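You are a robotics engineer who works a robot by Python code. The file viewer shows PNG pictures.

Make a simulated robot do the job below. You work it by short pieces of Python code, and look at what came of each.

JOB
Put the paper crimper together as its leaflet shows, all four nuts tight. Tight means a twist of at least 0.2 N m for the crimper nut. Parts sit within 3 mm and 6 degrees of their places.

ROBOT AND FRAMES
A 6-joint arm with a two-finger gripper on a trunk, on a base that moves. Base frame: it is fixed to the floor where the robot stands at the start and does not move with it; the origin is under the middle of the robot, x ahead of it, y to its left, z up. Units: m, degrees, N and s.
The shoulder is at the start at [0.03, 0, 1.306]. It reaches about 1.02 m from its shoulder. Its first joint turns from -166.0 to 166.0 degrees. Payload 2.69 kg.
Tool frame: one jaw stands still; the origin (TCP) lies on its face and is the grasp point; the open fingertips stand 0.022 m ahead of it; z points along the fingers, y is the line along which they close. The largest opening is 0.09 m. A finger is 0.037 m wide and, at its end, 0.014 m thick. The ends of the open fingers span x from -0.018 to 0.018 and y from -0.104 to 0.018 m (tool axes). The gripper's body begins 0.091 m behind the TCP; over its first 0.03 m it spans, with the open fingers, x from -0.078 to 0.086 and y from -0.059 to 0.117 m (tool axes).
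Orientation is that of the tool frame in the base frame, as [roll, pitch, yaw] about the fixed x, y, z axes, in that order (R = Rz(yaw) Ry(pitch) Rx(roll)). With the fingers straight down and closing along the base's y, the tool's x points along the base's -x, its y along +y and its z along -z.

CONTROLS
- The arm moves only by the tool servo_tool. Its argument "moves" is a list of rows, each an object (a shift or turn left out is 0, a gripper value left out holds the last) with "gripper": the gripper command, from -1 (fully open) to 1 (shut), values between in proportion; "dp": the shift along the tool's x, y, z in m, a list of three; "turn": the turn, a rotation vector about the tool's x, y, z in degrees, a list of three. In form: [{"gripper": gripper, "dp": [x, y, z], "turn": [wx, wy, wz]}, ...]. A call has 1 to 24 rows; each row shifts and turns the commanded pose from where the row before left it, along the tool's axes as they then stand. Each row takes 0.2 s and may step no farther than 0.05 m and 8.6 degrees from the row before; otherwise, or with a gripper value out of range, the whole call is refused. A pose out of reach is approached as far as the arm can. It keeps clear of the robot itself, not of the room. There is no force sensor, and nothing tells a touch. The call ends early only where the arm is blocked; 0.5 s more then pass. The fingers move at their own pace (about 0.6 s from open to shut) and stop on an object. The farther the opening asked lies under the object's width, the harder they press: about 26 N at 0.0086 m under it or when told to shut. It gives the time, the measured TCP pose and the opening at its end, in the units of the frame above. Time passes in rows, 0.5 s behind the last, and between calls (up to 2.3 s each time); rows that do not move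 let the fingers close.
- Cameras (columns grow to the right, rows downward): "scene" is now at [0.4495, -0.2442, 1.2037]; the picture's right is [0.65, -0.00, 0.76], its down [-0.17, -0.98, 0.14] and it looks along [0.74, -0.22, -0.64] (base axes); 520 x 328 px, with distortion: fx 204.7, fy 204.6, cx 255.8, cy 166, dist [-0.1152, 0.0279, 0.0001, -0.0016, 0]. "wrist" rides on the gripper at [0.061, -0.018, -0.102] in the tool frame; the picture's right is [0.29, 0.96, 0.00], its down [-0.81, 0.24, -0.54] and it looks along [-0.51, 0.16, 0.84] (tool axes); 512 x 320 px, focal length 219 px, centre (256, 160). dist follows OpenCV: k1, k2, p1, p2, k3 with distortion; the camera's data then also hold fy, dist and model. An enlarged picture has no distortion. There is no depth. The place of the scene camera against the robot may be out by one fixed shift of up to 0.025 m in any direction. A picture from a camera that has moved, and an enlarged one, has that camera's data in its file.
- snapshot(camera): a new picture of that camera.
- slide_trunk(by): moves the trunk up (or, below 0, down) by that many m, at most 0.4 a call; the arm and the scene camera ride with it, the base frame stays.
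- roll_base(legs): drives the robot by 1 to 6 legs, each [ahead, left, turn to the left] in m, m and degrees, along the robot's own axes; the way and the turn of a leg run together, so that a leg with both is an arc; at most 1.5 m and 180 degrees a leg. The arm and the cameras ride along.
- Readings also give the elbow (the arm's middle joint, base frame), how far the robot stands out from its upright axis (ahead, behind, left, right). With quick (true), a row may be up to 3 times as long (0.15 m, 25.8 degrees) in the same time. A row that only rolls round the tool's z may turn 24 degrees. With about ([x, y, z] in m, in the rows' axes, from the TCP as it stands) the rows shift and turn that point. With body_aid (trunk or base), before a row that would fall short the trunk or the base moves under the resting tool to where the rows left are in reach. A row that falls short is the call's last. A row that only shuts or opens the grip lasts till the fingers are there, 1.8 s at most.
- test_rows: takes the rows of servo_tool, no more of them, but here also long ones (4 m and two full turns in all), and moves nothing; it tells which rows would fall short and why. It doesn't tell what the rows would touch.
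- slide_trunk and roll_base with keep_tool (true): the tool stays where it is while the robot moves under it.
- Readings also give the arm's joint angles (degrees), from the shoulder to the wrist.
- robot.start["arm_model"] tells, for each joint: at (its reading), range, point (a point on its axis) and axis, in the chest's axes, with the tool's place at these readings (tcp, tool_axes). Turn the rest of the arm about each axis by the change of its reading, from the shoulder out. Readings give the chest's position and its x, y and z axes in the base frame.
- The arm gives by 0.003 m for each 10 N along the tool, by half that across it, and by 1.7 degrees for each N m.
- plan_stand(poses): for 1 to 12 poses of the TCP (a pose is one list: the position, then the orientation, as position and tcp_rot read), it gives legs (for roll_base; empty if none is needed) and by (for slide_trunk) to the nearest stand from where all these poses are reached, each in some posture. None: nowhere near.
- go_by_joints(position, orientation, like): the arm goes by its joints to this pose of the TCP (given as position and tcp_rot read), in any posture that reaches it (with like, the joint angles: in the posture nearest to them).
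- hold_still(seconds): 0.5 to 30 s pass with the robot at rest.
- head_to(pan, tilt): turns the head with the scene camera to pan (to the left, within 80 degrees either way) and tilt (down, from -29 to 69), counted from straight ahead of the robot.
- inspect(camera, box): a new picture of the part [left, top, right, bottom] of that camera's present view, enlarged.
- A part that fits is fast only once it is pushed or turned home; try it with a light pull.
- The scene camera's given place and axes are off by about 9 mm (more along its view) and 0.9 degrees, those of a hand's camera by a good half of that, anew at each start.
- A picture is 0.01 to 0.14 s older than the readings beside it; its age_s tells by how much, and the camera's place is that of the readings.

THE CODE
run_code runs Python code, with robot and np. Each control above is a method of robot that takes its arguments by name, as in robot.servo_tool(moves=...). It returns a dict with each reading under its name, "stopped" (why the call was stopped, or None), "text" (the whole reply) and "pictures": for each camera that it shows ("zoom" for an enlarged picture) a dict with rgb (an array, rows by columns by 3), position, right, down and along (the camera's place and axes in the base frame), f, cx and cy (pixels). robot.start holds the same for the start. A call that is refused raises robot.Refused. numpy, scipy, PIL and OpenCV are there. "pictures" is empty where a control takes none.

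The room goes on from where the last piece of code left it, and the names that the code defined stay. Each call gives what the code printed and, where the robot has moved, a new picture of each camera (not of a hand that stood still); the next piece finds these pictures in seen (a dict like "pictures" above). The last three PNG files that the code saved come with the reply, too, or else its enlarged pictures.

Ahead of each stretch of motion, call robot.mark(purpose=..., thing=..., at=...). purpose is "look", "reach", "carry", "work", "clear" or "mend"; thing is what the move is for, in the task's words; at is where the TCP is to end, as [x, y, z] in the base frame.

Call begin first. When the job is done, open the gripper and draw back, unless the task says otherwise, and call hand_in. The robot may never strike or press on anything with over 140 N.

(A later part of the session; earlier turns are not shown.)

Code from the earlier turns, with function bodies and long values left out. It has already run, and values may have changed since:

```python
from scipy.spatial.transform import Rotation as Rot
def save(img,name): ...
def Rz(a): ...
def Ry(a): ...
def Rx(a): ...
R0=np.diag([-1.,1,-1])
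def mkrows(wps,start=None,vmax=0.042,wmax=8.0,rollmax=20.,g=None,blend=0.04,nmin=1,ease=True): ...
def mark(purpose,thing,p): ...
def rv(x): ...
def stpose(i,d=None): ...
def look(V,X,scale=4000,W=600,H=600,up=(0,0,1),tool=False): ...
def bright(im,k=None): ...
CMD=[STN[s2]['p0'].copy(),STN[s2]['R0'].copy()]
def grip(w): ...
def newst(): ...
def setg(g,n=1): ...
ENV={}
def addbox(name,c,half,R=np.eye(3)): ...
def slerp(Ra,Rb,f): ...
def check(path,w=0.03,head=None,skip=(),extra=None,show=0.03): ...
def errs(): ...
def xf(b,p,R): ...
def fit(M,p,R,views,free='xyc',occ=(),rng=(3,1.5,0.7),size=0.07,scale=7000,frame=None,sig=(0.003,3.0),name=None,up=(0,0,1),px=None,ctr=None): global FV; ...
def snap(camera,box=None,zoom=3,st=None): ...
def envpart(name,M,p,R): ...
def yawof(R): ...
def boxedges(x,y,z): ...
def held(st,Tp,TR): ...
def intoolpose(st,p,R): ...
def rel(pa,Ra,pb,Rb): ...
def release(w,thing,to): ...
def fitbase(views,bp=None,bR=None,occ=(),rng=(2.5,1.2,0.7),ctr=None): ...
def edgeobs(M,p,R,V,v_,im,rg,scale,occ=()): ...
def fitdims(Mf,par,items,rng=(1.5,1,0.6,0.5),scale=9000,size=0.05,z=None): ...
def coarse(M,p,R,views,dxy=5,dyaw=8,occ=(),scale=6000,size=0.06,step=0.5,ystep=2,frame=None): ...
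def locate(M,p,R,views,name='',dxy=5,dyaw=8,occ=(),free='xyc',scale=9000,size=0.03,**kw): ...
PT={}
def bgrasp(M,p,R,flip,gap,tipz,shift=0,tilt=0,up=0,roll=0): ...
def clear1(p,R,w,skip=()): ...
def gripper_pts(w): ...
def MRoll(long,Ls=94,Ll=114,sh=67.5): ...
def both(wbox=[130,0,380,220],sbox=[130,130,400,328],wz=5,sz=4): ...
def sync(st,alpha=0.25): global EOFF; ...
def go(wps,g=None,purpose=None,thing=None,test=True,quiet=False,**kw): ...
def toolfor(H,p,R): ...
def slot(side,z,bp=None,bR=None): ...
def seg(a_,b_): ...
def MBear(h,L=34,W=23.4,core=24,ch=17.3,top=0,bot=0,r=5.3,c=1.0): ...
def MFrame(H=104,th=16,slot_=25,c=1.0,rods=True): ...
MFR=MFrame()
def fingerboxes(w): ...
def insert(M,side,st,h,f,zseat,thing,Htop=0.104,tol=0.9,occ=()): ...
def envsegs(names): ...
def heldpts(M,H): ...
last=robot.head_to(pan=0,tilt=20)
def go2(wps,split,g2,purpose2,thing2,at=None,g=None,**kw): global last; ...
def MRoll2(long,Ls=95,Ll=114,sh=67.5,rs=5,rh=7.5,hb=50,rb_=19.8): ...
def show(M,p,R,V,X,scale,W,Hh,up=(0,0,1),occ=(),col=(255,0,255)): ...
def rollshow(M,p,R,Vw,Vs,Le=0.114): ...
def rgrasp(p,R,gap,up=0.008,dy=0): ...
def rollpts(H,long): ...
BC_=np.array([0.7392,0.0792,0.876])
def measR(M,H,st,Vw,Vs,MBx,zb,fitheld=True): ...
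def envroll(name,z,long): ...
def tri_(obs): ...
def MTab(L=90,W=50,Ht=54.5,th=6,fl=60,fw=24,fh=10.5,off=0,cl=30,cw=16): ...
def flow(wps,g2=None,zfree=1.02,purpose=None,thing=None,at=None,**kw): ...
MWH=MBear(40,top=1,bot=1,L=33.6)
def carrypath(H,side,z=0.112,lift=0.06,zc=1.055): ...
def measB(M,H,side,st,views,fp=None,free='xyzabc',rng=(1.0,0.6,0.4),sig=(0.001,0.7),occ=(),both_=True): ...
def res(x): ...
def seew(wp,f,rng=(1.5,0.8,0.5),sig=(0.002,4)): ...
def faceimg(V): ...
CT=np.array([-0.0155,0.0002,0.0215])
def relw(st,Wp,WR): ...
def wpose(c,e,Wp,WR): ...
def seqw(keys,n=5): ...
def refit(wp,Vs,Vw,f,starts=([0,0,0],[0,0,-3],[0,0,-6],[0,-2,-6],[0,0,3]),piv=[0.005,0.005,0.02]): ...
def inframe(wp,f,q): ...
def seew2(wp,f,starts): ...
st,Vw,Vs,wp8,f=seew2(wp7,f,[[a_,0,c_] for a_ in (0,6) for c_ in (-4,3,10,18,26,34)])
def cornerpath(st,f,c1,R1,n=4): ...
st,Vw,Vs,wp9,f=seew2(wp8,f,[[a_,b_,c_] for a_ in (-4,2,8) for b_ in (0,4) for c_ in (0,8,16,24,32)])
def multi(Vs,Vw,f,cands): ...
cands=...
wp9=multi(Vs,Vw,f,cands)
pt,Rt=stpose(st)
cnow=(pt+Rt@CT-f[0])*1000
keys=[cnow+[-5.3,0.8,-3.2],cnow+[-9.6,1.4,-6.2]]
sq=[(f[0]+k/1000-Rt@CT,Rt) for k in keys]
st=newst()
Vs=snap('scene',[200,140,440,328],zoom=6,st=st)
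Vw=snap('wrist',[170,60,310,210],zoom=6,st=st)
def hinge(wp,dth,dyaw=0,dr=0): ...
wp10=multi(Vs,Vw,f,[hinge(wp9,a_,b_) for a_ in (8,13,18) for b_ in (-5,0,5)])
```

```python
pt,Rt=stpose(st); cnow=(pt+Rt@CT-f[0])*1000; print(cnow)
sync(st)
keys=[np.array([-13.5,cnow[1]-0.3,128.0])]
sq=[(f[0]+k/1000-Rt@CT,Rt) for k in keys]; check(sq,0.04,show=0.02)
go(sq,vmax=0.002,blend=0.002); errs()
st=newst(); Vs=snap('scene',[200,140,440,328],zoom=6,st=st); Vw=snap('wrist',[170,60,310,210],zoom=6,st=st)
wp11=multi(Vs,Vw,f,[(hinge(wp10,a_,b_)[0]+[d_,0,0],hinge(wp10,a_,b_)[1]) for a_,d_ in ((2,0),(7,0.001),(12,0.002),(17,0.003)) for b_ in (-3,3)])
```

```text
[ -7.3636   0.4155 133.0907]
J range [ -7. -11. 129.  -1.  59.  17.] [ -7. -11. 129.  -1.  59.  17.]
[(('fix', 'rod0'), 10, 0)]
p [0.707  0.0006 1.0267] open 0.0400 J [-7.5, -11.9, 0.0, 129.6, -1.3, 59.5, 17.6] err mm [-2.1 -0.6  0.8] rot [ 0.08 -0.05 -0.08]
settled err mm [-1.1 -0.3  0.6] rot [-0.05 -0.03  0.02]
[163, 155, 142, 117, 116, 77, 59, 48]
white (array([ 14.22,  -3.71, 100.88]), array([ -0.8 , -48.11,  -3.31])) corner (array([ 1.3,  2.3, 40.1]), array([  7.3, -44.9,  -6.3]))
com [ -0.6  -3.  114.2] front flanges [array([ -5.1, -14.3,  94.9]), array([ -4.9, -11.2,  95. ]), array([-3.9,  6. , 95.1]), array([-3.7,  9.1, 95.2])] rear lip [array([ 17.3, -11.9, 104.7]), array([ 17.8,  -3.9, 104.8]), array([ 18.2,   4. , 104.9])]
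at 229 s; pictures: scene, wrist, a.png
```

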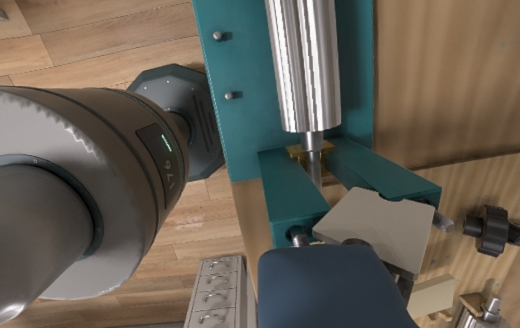

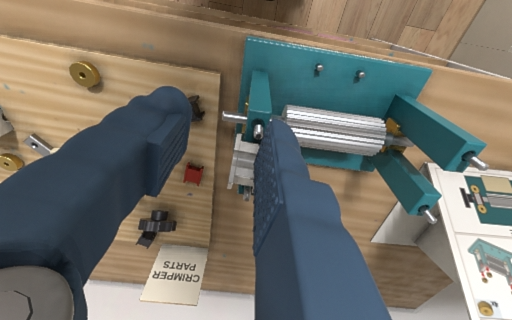

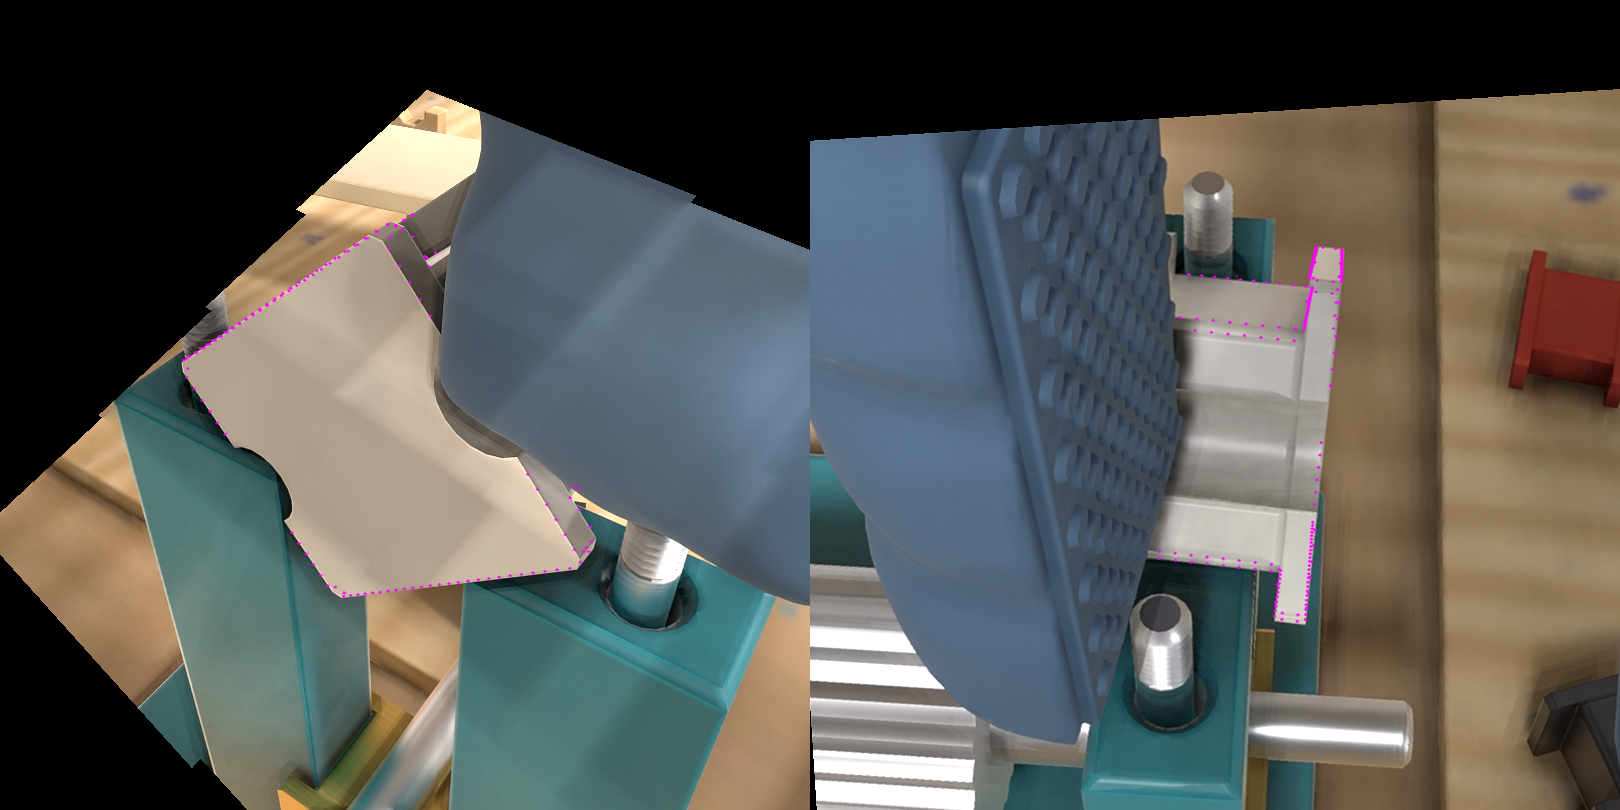

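```python
st=newst(); Vs=snap('scene',[200,140,460,328],zoom=6,st=st); Vw=snap('wrist',[170,60,310,210],zoom=6,st=st)
f=fit(MFR,*f[:2],[Vs,Vw],'xyzc',scale=8046,size=0.0435,name='frame',occ=[xf(b,*wp11[:2]) for b in MWH['boxes']],rng=(1.5,1.0,0.5),ctr=[-0.005,0,0.1])
wp12=multi(Vs,Vw,f,[wp11[:2]])
a=look(Vs,f[0]+[-0.002,0.006,0.112],20000,1200,1000); b=look(Vw,f[0]+[-0.008,-0.006,0.108],20000,600,1000)
save(np.hstack([bright(a['rgb']),bright(b['rgb'])]),'b.png'); save(f[2],'c.png')
```

```text
fit frame p [ 0.7383 -0.001   0.8773] d mm [-0.72  0.13  0.06] deg [0.   0.   0.18] n [306, 208] inl 0.90
[150]
white (array([ 14.93,  -3.97, 100.81]), array([ -1.02, -48.11,  -3.5 ])) corner (array([ 1.3,  2.3, 40.1]), array([  7.2, -44.9,  -6.1]))
com [  0.1  -3.2 114.2] front flanges [array([ -4.4, -14.5,  94.9]), array([ -4.2, -11.4,  94.9]), array([-3.2,  5.8, 95.1]), array([-3. ,  8.9, 95.1])] rear lip [array([ 18. , -12.2, 104.7]), array([ 18.5,  -4.2, 104.8]), array([ 19. ,   3.8, 104.8])]
at 229 s; pictures: a.png, b.png, c.png
```

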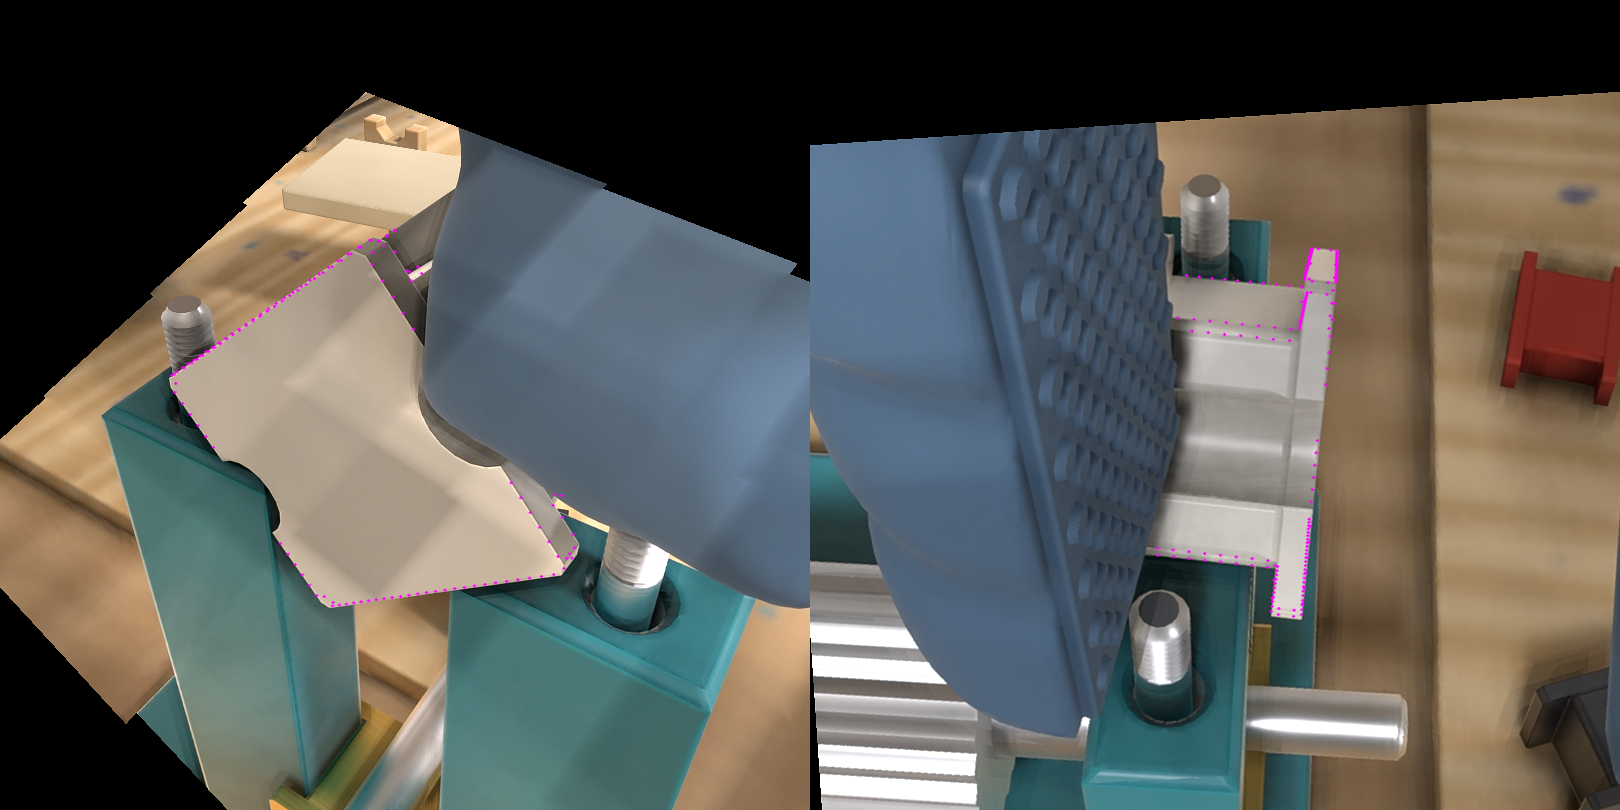

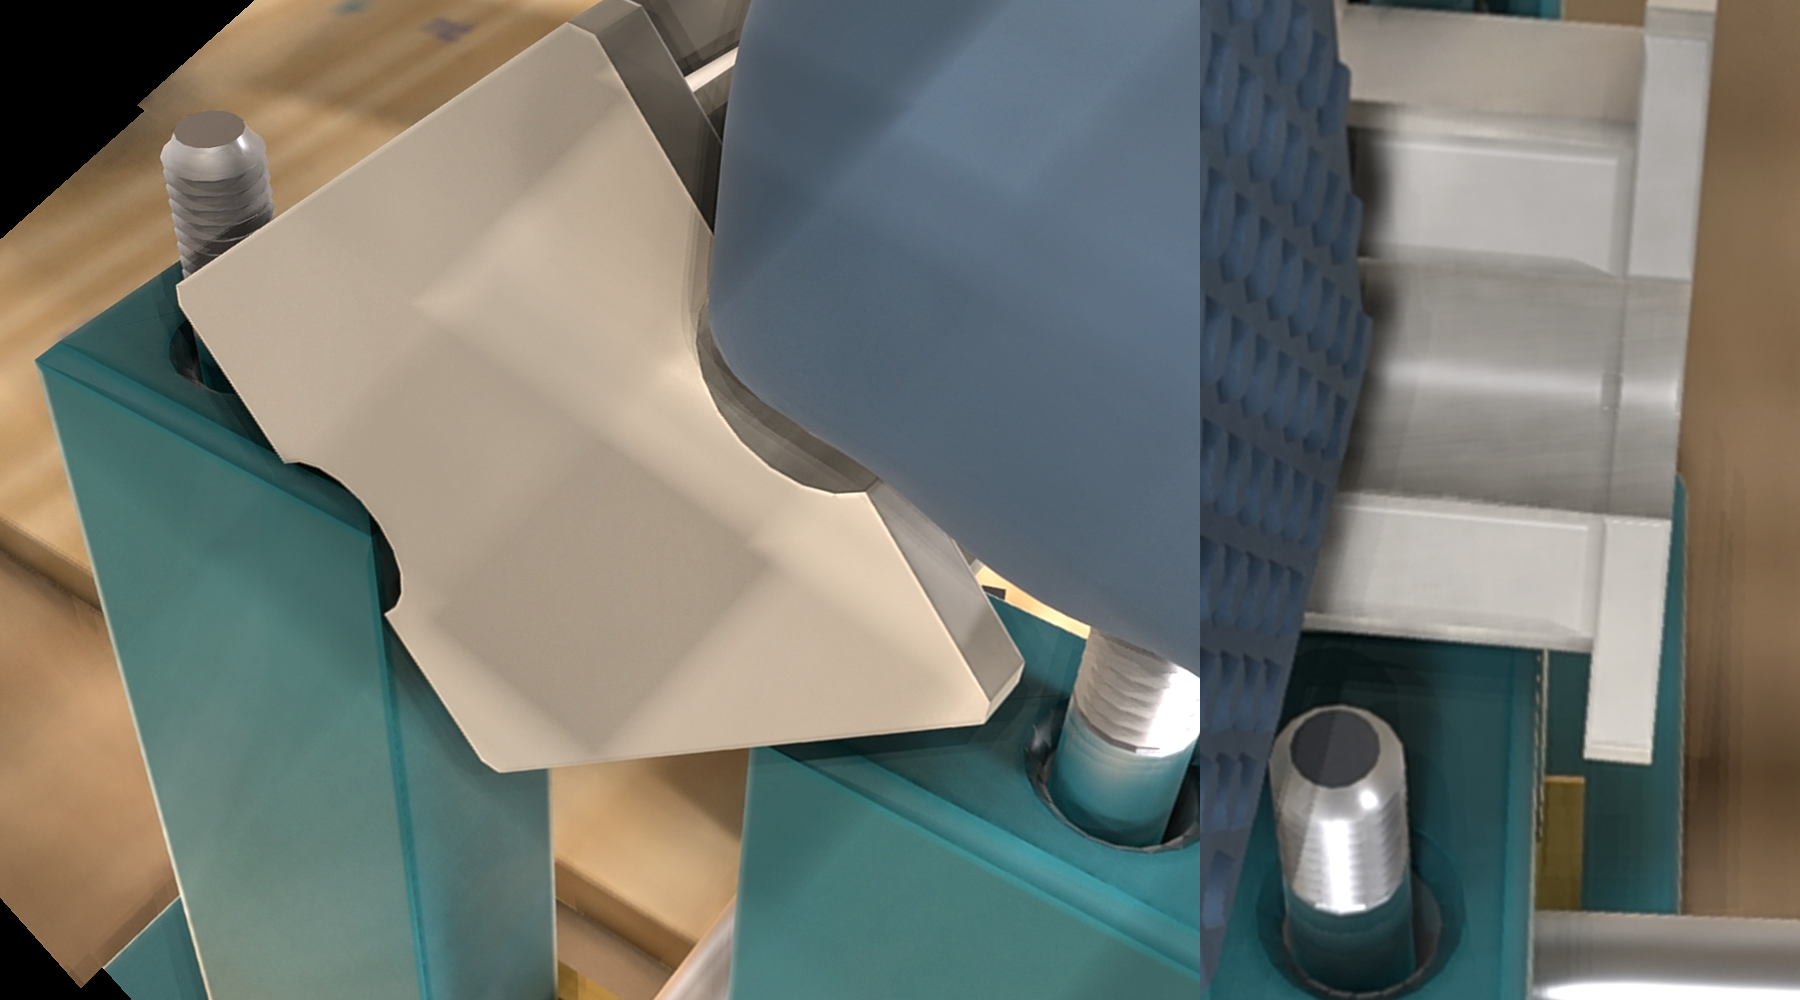

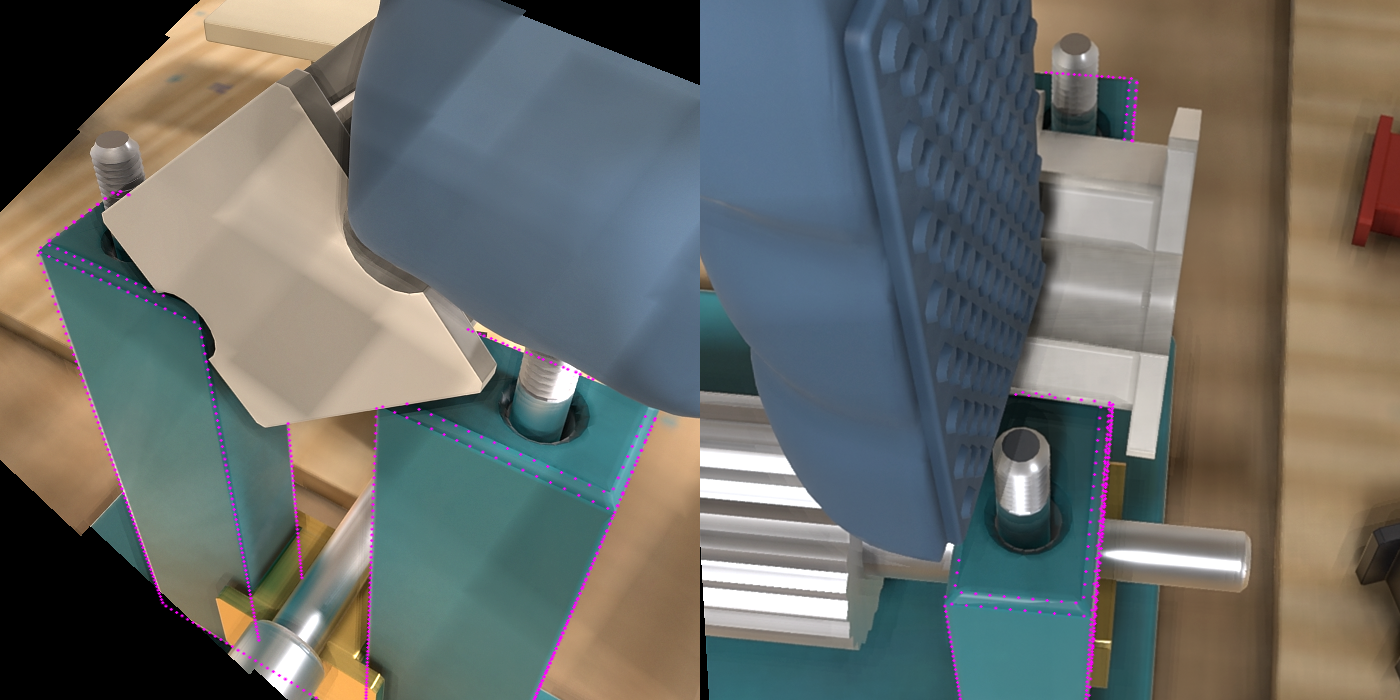

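```python
Wp,WR=wp12[0].copy(),wp12[1].copy(); envpart('white1',MWH,Wp,WR)
envpart('fR',MFR,*f[:2])
pg,Rg=bgrasp(MWH,Wp,WR,0,0.001,0.023,shift=-0.003,tilt=24)
pm,_=bgrasp(MWH,Wp,WR,0,0.004,0.023,shift=-0.003,tilt=24,up=0.014)
pt,Rt=stpose(st); sync(st)
sq=[(pt+[0,0.002,0.003],Rt),(pt+[0.002,0.0145,0.004],slerp(Rt,Rg,0.2)),(pm,Rg),(pg,Rg)]
rows,path=mkrows(sq,start=CMD,vmax=0.005,wmax=5,blend=0.003); check(path,0.042,show=0.006); check(path[-3:],0.023,show=0.012); print(len(rows))
```

```text
J range [-12. -20. 129. -10.  35.  17.] [ -7. -11. 141.  -1.  60.  24.]
[(('fix', 'white1:5'), -1, 0), (('fix', 'white1:3'), 0, 1), (('fix', 'white1:4'), 0, 0), (('fix', 'white1:2'), 1, 1), (('fix', 'fR:4'), 6, 10), (('fix', 'fR:3'), 6, 10)]
J range [-12. -20. 141. -10.  35.  23.] [-11. -19. 141. -10.  36.  23.]
[(('mov', 'white1:1'), -2, 1), (('mov', 'white1:0'), -2, 1), (('mov', 'white1:4'), -1, 0), (('mov', 'white1:5'), -1, 0), (('fix', 'white1:2'), 2, 2), (('fix', 'white1:3'), 2, 2), (('fix', 'white1:4'), 4, 2), (('fix', 'white1:5'), 4, 2), (('fix', 'fR:4'), 6, 2), (('fix', 'fR:3'), 6, 2), (('fix', 'rod0'), 9, 2), (('mov', 'rod0'), 11, 0), (('mov', 'fR:4'), 11, 2), (('mov', 'fR:3'), 11, 2)]
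11
at 229 s; pictures: none, as the robot has not moved
```

```python
mark('mend','white bearing',pg)
go(sq,g=grip(0.034),vmax=0.005,wmax=5,blend=0.003); errs()
st=newst(); Vs=snap('scene',[170,140,460,328],zoom=6,st=st); Vw=snap('wrist',[170,60,310,210],zoom=6,st=st)
wp13=multi(Vs,Vw,f,[wp12[:2]]); H=intoolpose(st,*wp13[:2]); print(H[0], Rot.from_matrix(H[1].T@R0.T).as_euler('ZYX',degrees=True))
```

```text
p [0.7257 0.0091 1.0115] open 0.0342 J [-12.1, -19.5, 0.0, 141.7, -11.1, 34.8, 24.6] err mm [-0.1 -0.6  0.1] rot [0.06 0.01 0.04]
settled err mm [ 0.1 -0.5 -0.4] rot [ 0.01 -0.11 -0.2 ]
[93]
white (array([15.98, -4.03, 99.4 ]), array([ -0.98, -47.44,  -3.8 ])) corner (array([11.2, 13. , 18.7]), array([ -0.1, -23.2,  -0. ]))
com [  1.3  -3.2 112.9] front flanges [array([ -3.5, -14.4,  93.7]), array([ -3.3, -11.4,  93.7]), array([-2.1,  5.9, 93.9]), array([-1.9,  8.9, 93.9])] rear lip [array([ 19. , -12.3, 103.2]), array([ 19.6,  -4.3, 103.3]), array([ 20.1,   3.7, 103.4])]
[-0.0125 -0.0128  0.0431] [ 0.1076 23.22   -0.0443]
at 232 s; pictures: scene, wrist, a.png
```

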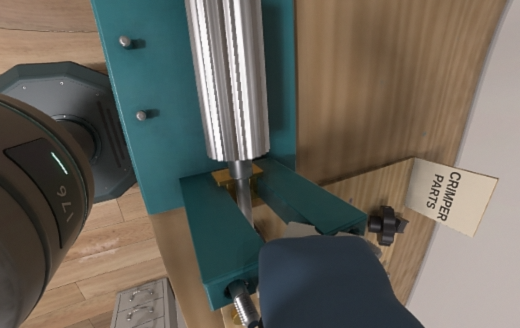

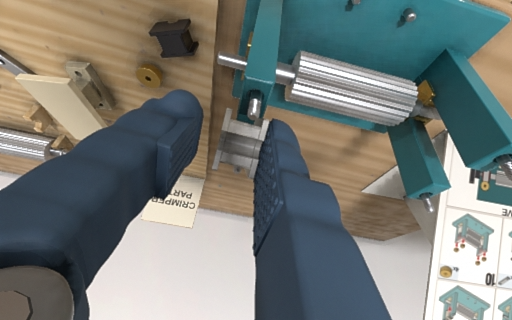

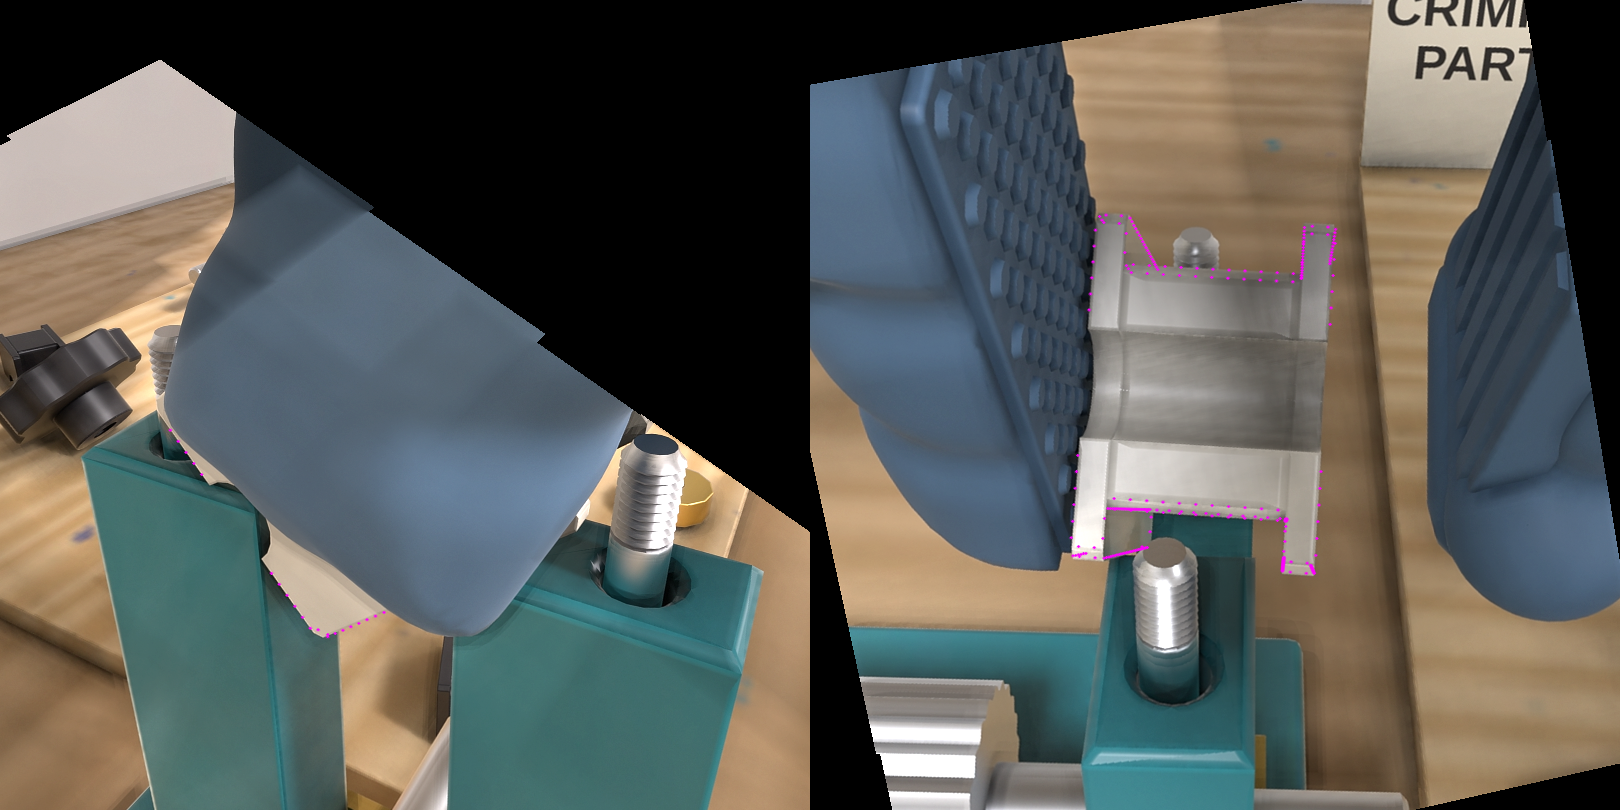

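```python
setg(1)
H=(H[0]+[0,0.0008,0],H[1]); envpart('white1',None,0,0)
hp,hR=held(st,*H); sync(st)
def poseC(c,R): return toolfor(H,np.array(c)-R@[0,0,0.02],R)
c0=hp+hR@[0,0,0.02]; Rf=f[1]
sq=[poseC(c0+[-0.0012,0,0.012],hR),poseC(f[0]+[0,0,0.139],slerp(hR,Rf,0.3)),poseC(f[0]+[0,0,0.139],slerp(hR,Rf,0.65)),poseC(f[0]+[0,0,0.133],Rf)]
rows,path=mkrows(sq,start=CMD,vmax=0.008,wmax=7,blend=0.004); check(path,0.023,extra=heldpts(MWH,H),show=0.008); print(len(rows))
check([toolfor(H,*slot(-1,z,BC_)) for z in (0.112,0.08,0.05,0.034)],0.023,show=0.015)
```

```text
p [0.7255 0.0093 1.0117] open 0.0224 J [-12.2, -19.5, 0.0, 141.7, -11.1, 34.8, 24.7] err mm [-0.3 -0.3  0.3] rot [0.06 0.01 0.04]
J range [-11. -20. 110. -10.  35.   5.] [ -5.   9. 141.   2.  85.  23.]
[(('held', 'fR:1'), -1, 0), (('held', 'fR:2'), -1, 0), (('held', 'rod1'), 2, 0), (('held', 'fR:3'), 3, 0), (('held', 'fR:4'), 3, 0), (('held', 'rod0'), 5, 0)]
10
J range [ -5.   9. 110.   3.  73.   5.] [ -5.  14. 116.   3.  85.   6.]
[(('mov', 'fR:1'), 3, 2), (('fix', 'fR:1'), 4, 3), (('mov', 'fR:3'), 4, 2), (('mov', 'fR:2'), 4, 2), (('fix', 'fR:3'), 4, 2), (('fix', 'fR:2'), 5, 3), (('mov', 'fR:4'), 5, 2), (('fix', 'fR:4'), 5, 2), (('fix', 'rod1'), 9, 2), (('fix', 'RA:c0'), 10, 3), (('fix', 'RA:c2'), 10, 3), (('fix', 'RA:b2'), 11, 3), (('fix', 'RA:c1'), 11, 3), (('fix', 'RA:s'), 11, 3), (('fix', 'rod0'), 12, 1), (('mov', 'rod1'), 13, 2), (('fix', 'RA:b0'), 14, 3), (('fix', 'RA:x'), 15, 3)]
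at 233 s; pictures: scene, wrist
```

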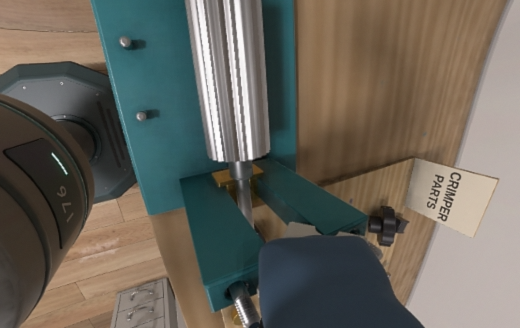

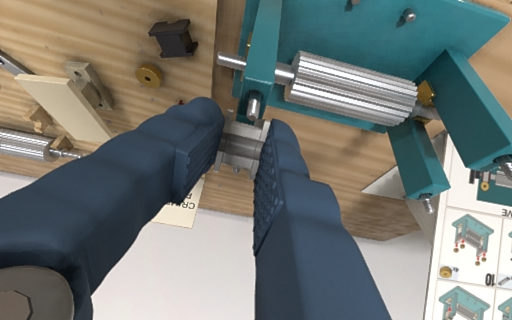

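```python
sq[0]=poseC(c0+[-0.0025,0,0.012],hR)
mark('mend','white bearing',sq[-1][0])
go(sq,vmax=0.008,wmax=7,blend=0.004); errs()
st,Vw,Vs=both([150,40,340,220],[150,150,420,328]); h,f=measB(MWH,H,-1,st,[Vw,Vs],fp=f[:2],sig=(0.002,2),rng=(2,1.2,0.8,0.5))
```

```text
p [0.743  0.0127 1.0354] open 0.0224 J [-5.8, 7.8, 0.0, 110.1, 2.6, 85.0, 5.8] err mm [-0.6  1.6  0.6] rot [ 0.04 -0.02  0.17]
settled err mm [-0.9  1.   0.1] rot [ 0.02 -0.01 -0.07]
fit held p [ 0.7385 -0.0007  0.9909] d mm [-0.82 -0.75 -0.92] deg [ 1.08 -0.99  0.17] n [85, 17] inl 0.87
fit frame p [ 0.7392 -0.0011  0.8769] d mm [ 0.92 -0.11 -0.38] deg [0.   0.   0.24] n [122, 335] inl 0.90
part rel. to frame (array([ -0.7 ,   0.41, 113.98]), array([-1.04, -1.  , -0.04]))
at 235 s; pictures: scene, wrist, fit.png
```

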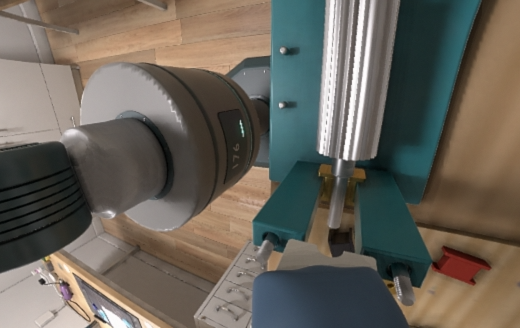

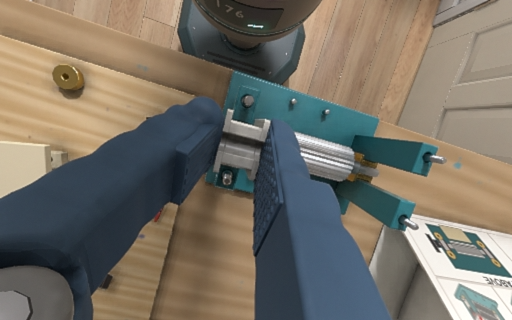

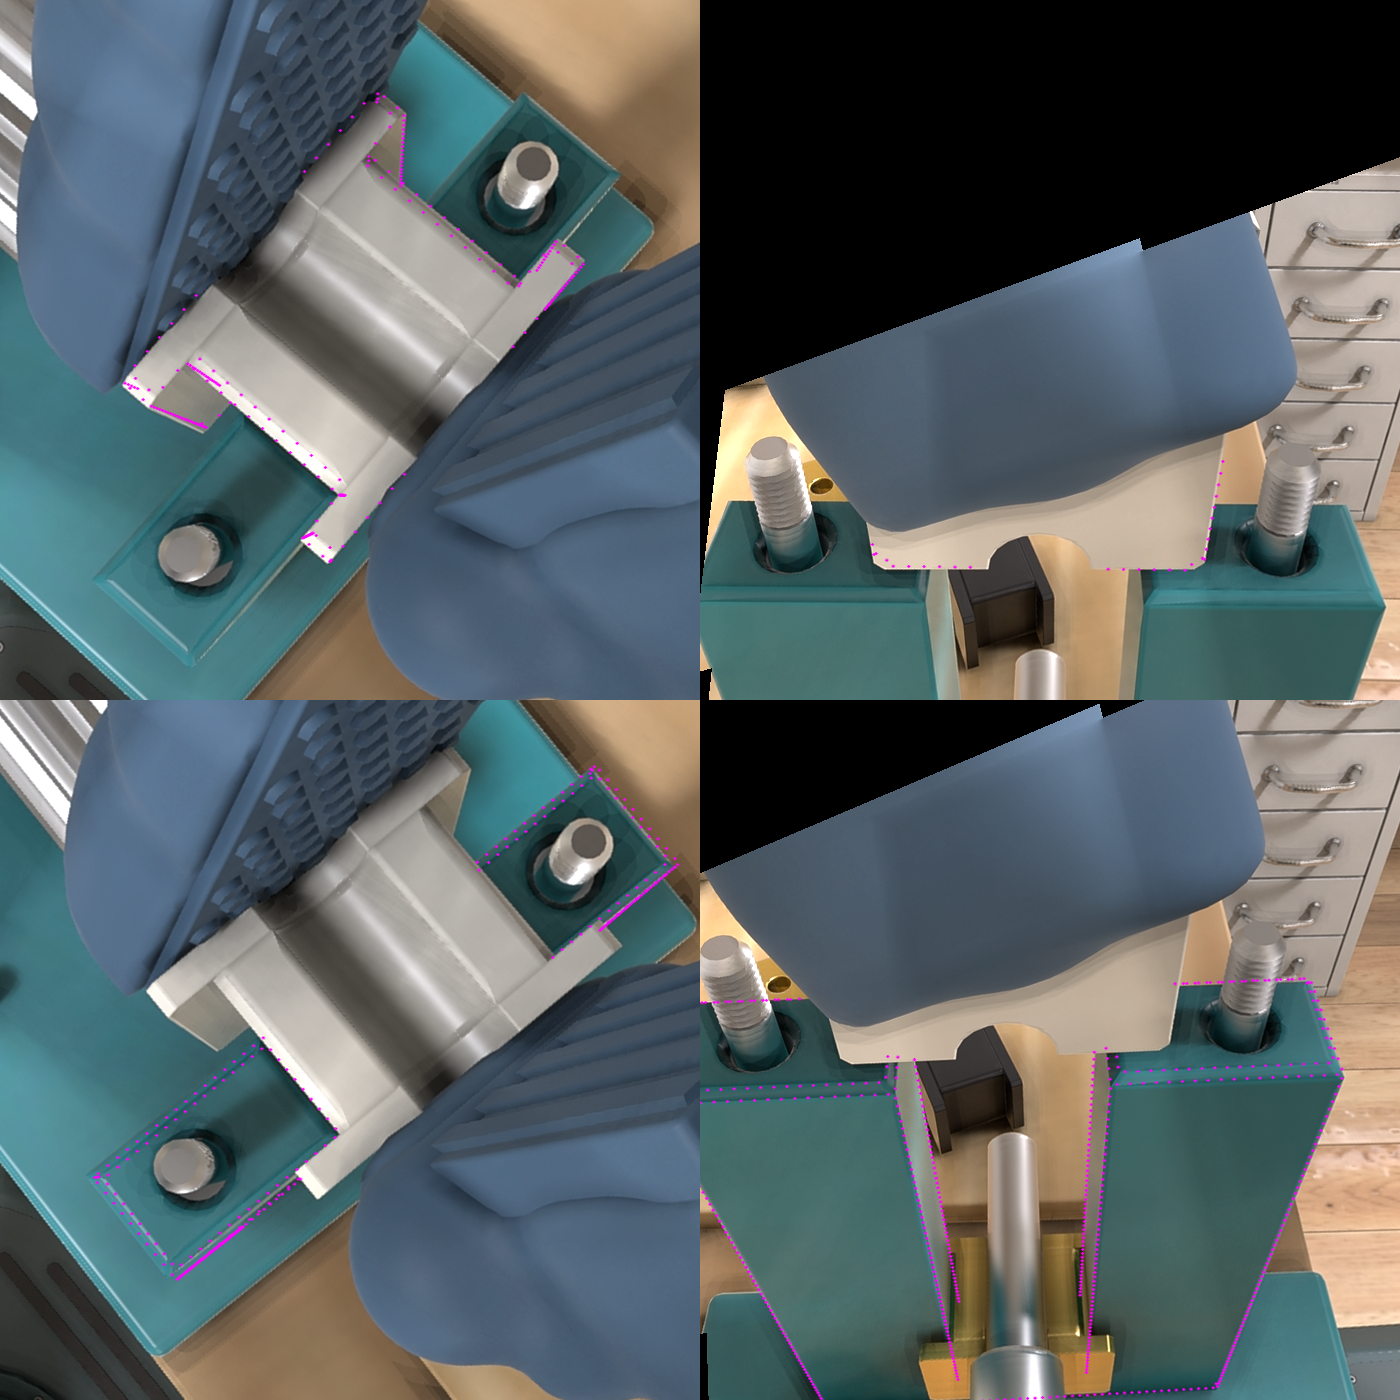

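```python
H=intoolpose(st,*h[:2])
mark('carry','white bearing',toolfor(H,*slot(-1,0.034,BC_))[0])
st,h,f,ok=insert(MWH,-1,st,h,f,0.0345,'white bearing',tol=0.5); print(ok,last['opening'])
```

```text
p [0.7451 0.0097 1.0281] open 0.0224 J [-5.1, 8.8, 0.0, 110.2, 3.3, 84.5, 4.5] err mm [ 1.  -1.1  1. ] rot [-0.01 -0.51  0.05]
fit held p [ 0.7403 -0.0017  0.9834] d mm [0.09 0.09 0.15] deg [-0.12  0.22 -0.1 ] n [78, 20] inl 0.91
fit frame p [ 0.7392 -0.0011  0.877 ] d mm [-0.02  0.01  0.06] deg [ 0.    0.   -0.35] n [109, 196] inl 0.92
part rel. to frame (array([  1.07,  -0.56, 106.44]), array([ 0.16, -0.14,  0.52]))
p [0.743  0.0113 1.0155] open 0.0224 J [-5.2, 9.8, 0.0, 111.3, 3.4, 83.0, 4.5] err mm [-1.2  0.4  0.3] rot [0.12 0.41 0.2 ]
settled err mm [-0.3  0.  -0.6] rot [0.08 0.4  0.3 ]
p [0.7444 0.0118 0.9548] open 0.0224 J [-5.2, 13.9, 0.0, 115.9, 3.5, 74.2, 4.1] err mm [ 0.3  0.9 -0.4] rot [0.12 0.31 0.2 ]
settled err mm [ 0.6  0.6 -0.3] rot [0.02 0.29 0.2 ]
True 0.0224
at 239 s; pictures: scene, wrist, fit.png
```

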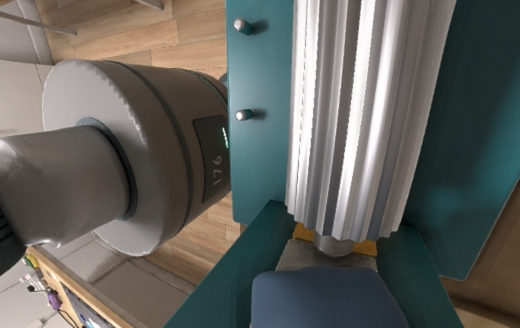

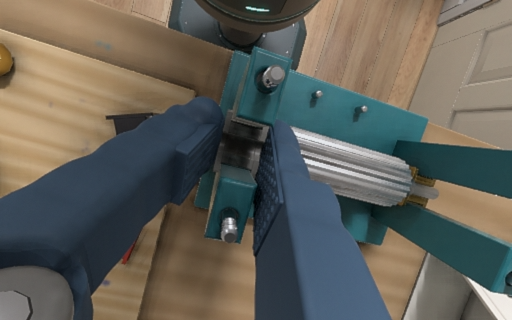

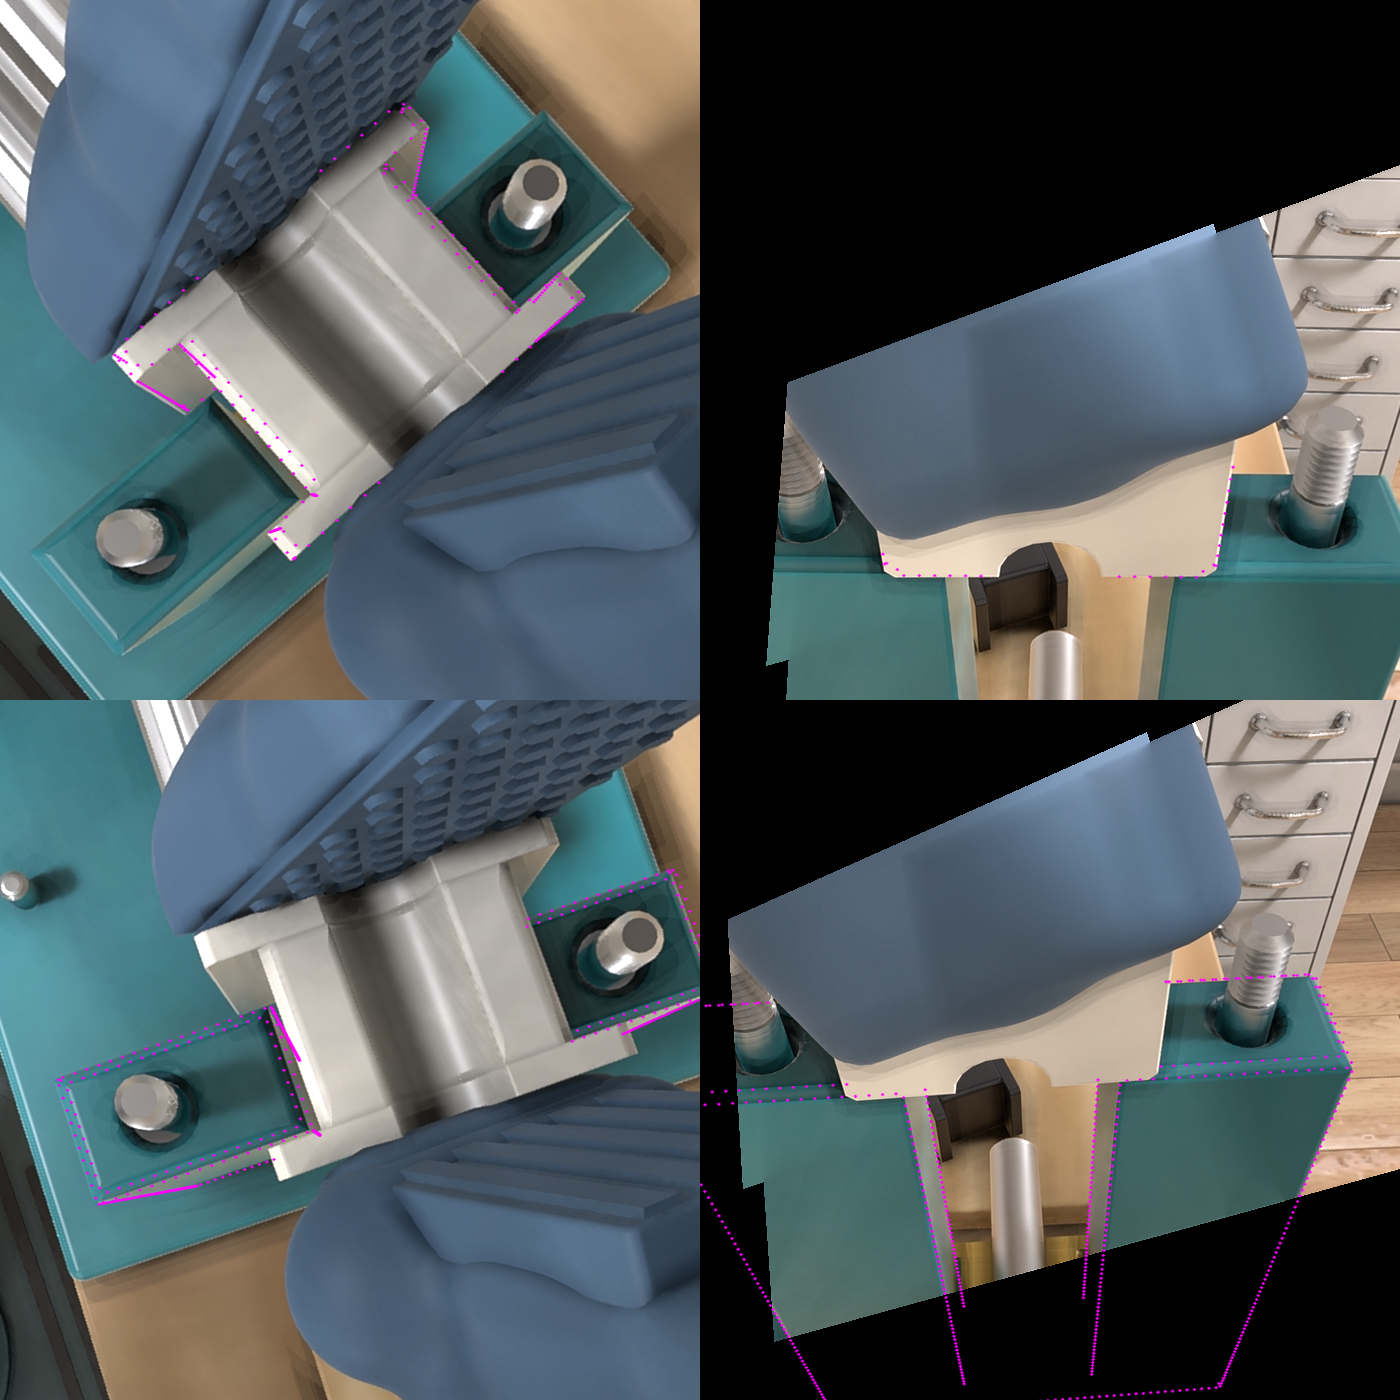

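```python
envpart('wR',MWH,*slot(-1,0.034,BC_)); envpart('fR',MFR,*slot(-1,0,BC_))
for k in [k for k in ENV if k.startswith('wheel')]: ENV.pop(k)
addbox('wheel:0',[0.972,-0.124,0.895],(0.03,0.031,0.028))
p,R=PT['white2'][:2]; pg,Rg=bgrasp(MWH,p,R,0,0.004,0.023); pre=pg+[0,0,0.034]
cp=CMD[0].copy()
wps=[(cp+[0.0,0.004,0.07],CMD[1]),(np.array([0.77,-0.07,1.055]),slerp(CMD[1],Rg,0.45)),(pre+[0,0.015,0.045],Rg),(pre,Rg)]
rows,path=mkrows(wps,start=(cp+[0,0.004,0.03],CMD[1]),blend=0.03); check(path,0.036,show=0.02)
release(0.034,'white bearing',cp+[0,0.004,0.03])
go([(cp+[0,0.0035,0.002],CMD[1]),(cp+[0,0.004,0.03],CMD[1])],blend=0.002,vmax=0.03)
st,Vw,Vs=both([150,40,340,260],[150,150,420,328])
f_=fit(MFR,*slot(-1,0,BC_),[Vw,Vs],'xyzc',scale=6000,size=0.07,name='frame',rng=(2,1.0,0.5),ctr=[0,0,0.06],occ=[xf(b,*slot(-1,0.034,BC_)) for b in MWH['boxes']])
h_=fit(MWH,f_[0]+[0,0,0.034],f_[1],[Vw,Vs],'xyz',scale=9000,size=0.045,name='white',rng=(2,1.0,0.5),occ=[xf(b,*f_[:2]) for b in MFR['boxes']]); print(rel(*h_[:2],*f_[:2])); save(h_[2],'a.png')
```

```text
J range [ -5.   5. 107.  -2.  54. -39.] [ 34.  18. 112.   3.  83.   5.]
[(('fix', 'fR:1'), 9, 0), (('fix', 'fR:2'), 10, 0), (('fix', 'rod1'), 13, 1), (('fix', 'fR:3'), 14, 0), (('fix', 'fR:4'), 14, 0), (('fix', 'rod0'), 15, 0), (('mov', 'fR:1'), 15, 0), (('mov', 'fR:2'), 16, 0), (('mov', 'fR:3'), 19, 0), (('fix', 'white2:1'), 19, 10), (('mov', 'fR:4'), 19, 0), (('fix', 'white2:2'), 19, 10)]
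p [0.7443 0.0107 0.9548] open 0.0335 J [-5.3, 14.0, 0.0, 116.0, 3.4, 74.0, 4.1] err mm [ 0.1 -0.2 -0.4] rot [0.04 0.2  0.14]
p [0.7449 0.0148 0.9843] open 0.0335 J [-5.8, 11.7, 0.0, 113.7, 3.6, 78.5, 4.8] err mm [ 0.8 -0.1 -0.9] rot [0.12 0.31 0.3 ]
fit frame p [ 0.7396 -0.0013  0.8759] d mm [ 0.26 -0.49 -0.13] deg [ 0.    0.   -0.15] n [200, 80] inl 0.84
fit white p [ 0.7396 -0.0013  0.9109] d mm [-0.05 -0.05  1.  ] deg [0. 0. 0.] n [42, 29] inl 0.97
(array([-0.05, -0.05, 35.  ]), array([0., 0., 0.]))
at 240 s; pictures: scene, wrist, a.png
```

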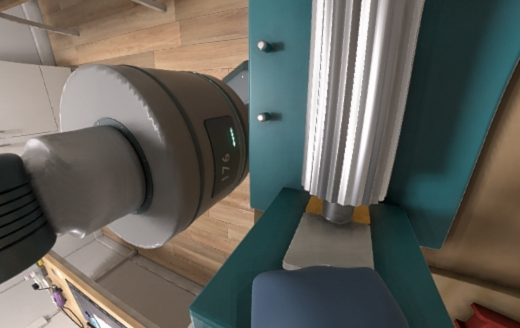

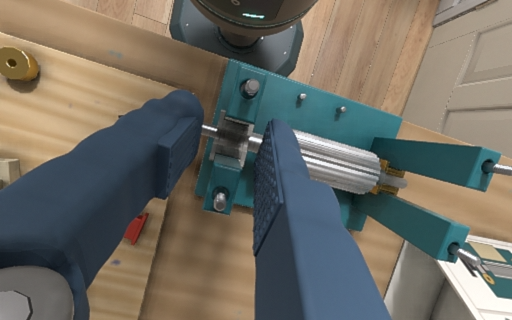

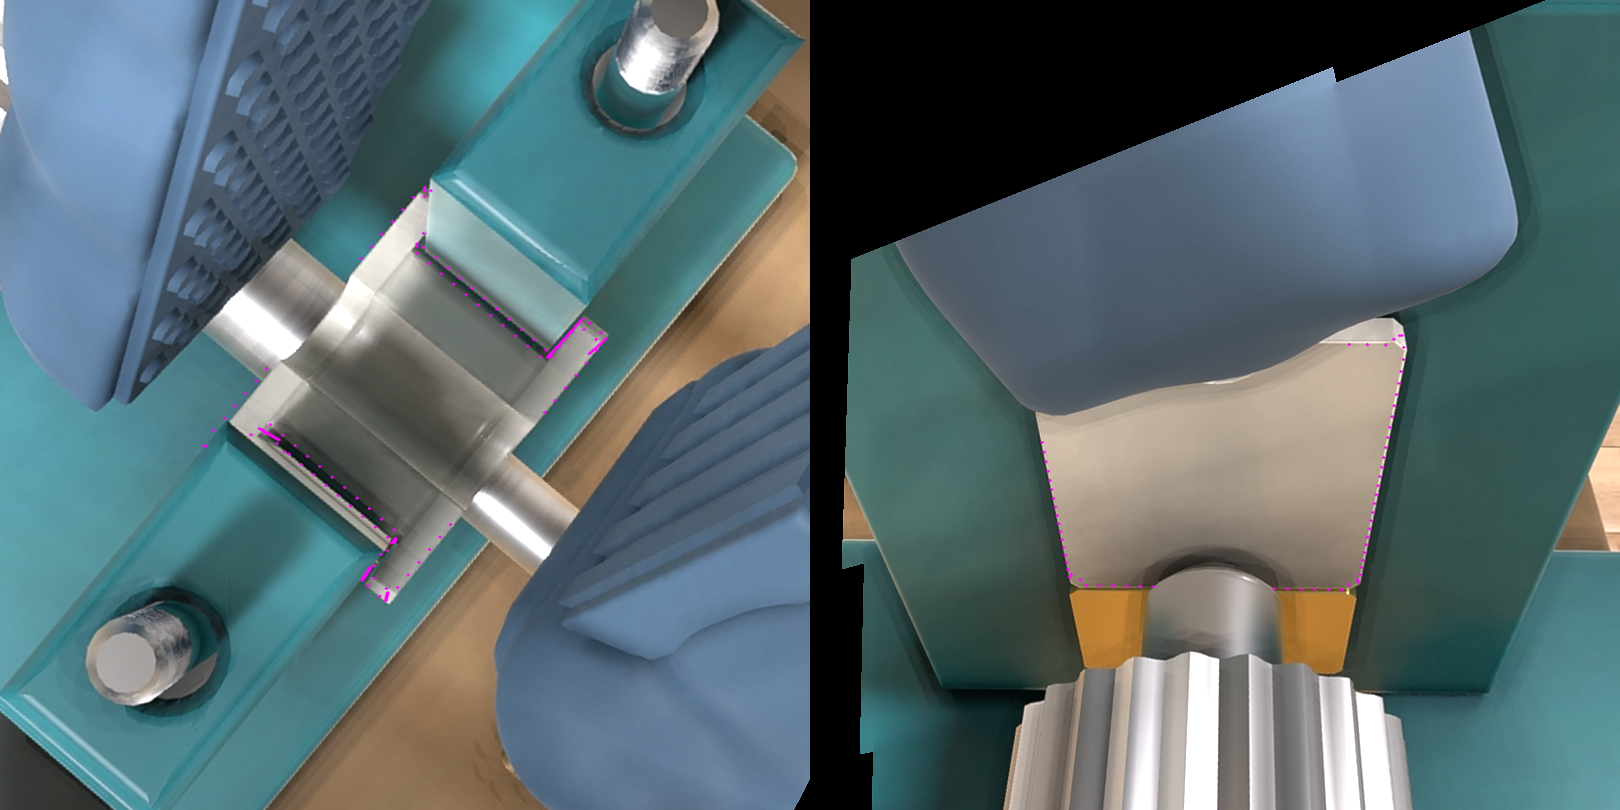

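```python
flow(wps,grip(0.036),purpose='reach',thing='white bearing',at=pg,blend=0.03)
st,Vw,Vs=both([130,20,380,240],[130,130,420,328])
o=locate(MWH,p,R,[Vw,Vs],'white2',dxy=3,dyaw=4,free='xyzc',size=0.04); print(yawof(o[1])); save(o[2],'a.png')
```

```text
p [ 0.8023 -0.3011  0.9455] open 0.0358 J [33.8, 16.9, 0.0, 109.4, 0.0, 54.1, -38.5] err mm [-0.7  0.2 -1.8] rot [ 0.25  0.43 -0.08]
fit white2 (coarse [2.  0.5], yaw 6.5) p [ 0.8067 -0.317   0.8685] d mm [-0.26  0.05  0.16] deg [ 0.    0.   -0.11] n [182, 84] inl 0.91
6.371404089402557
at 244 s; pictures: scene, wrist, a.png
```

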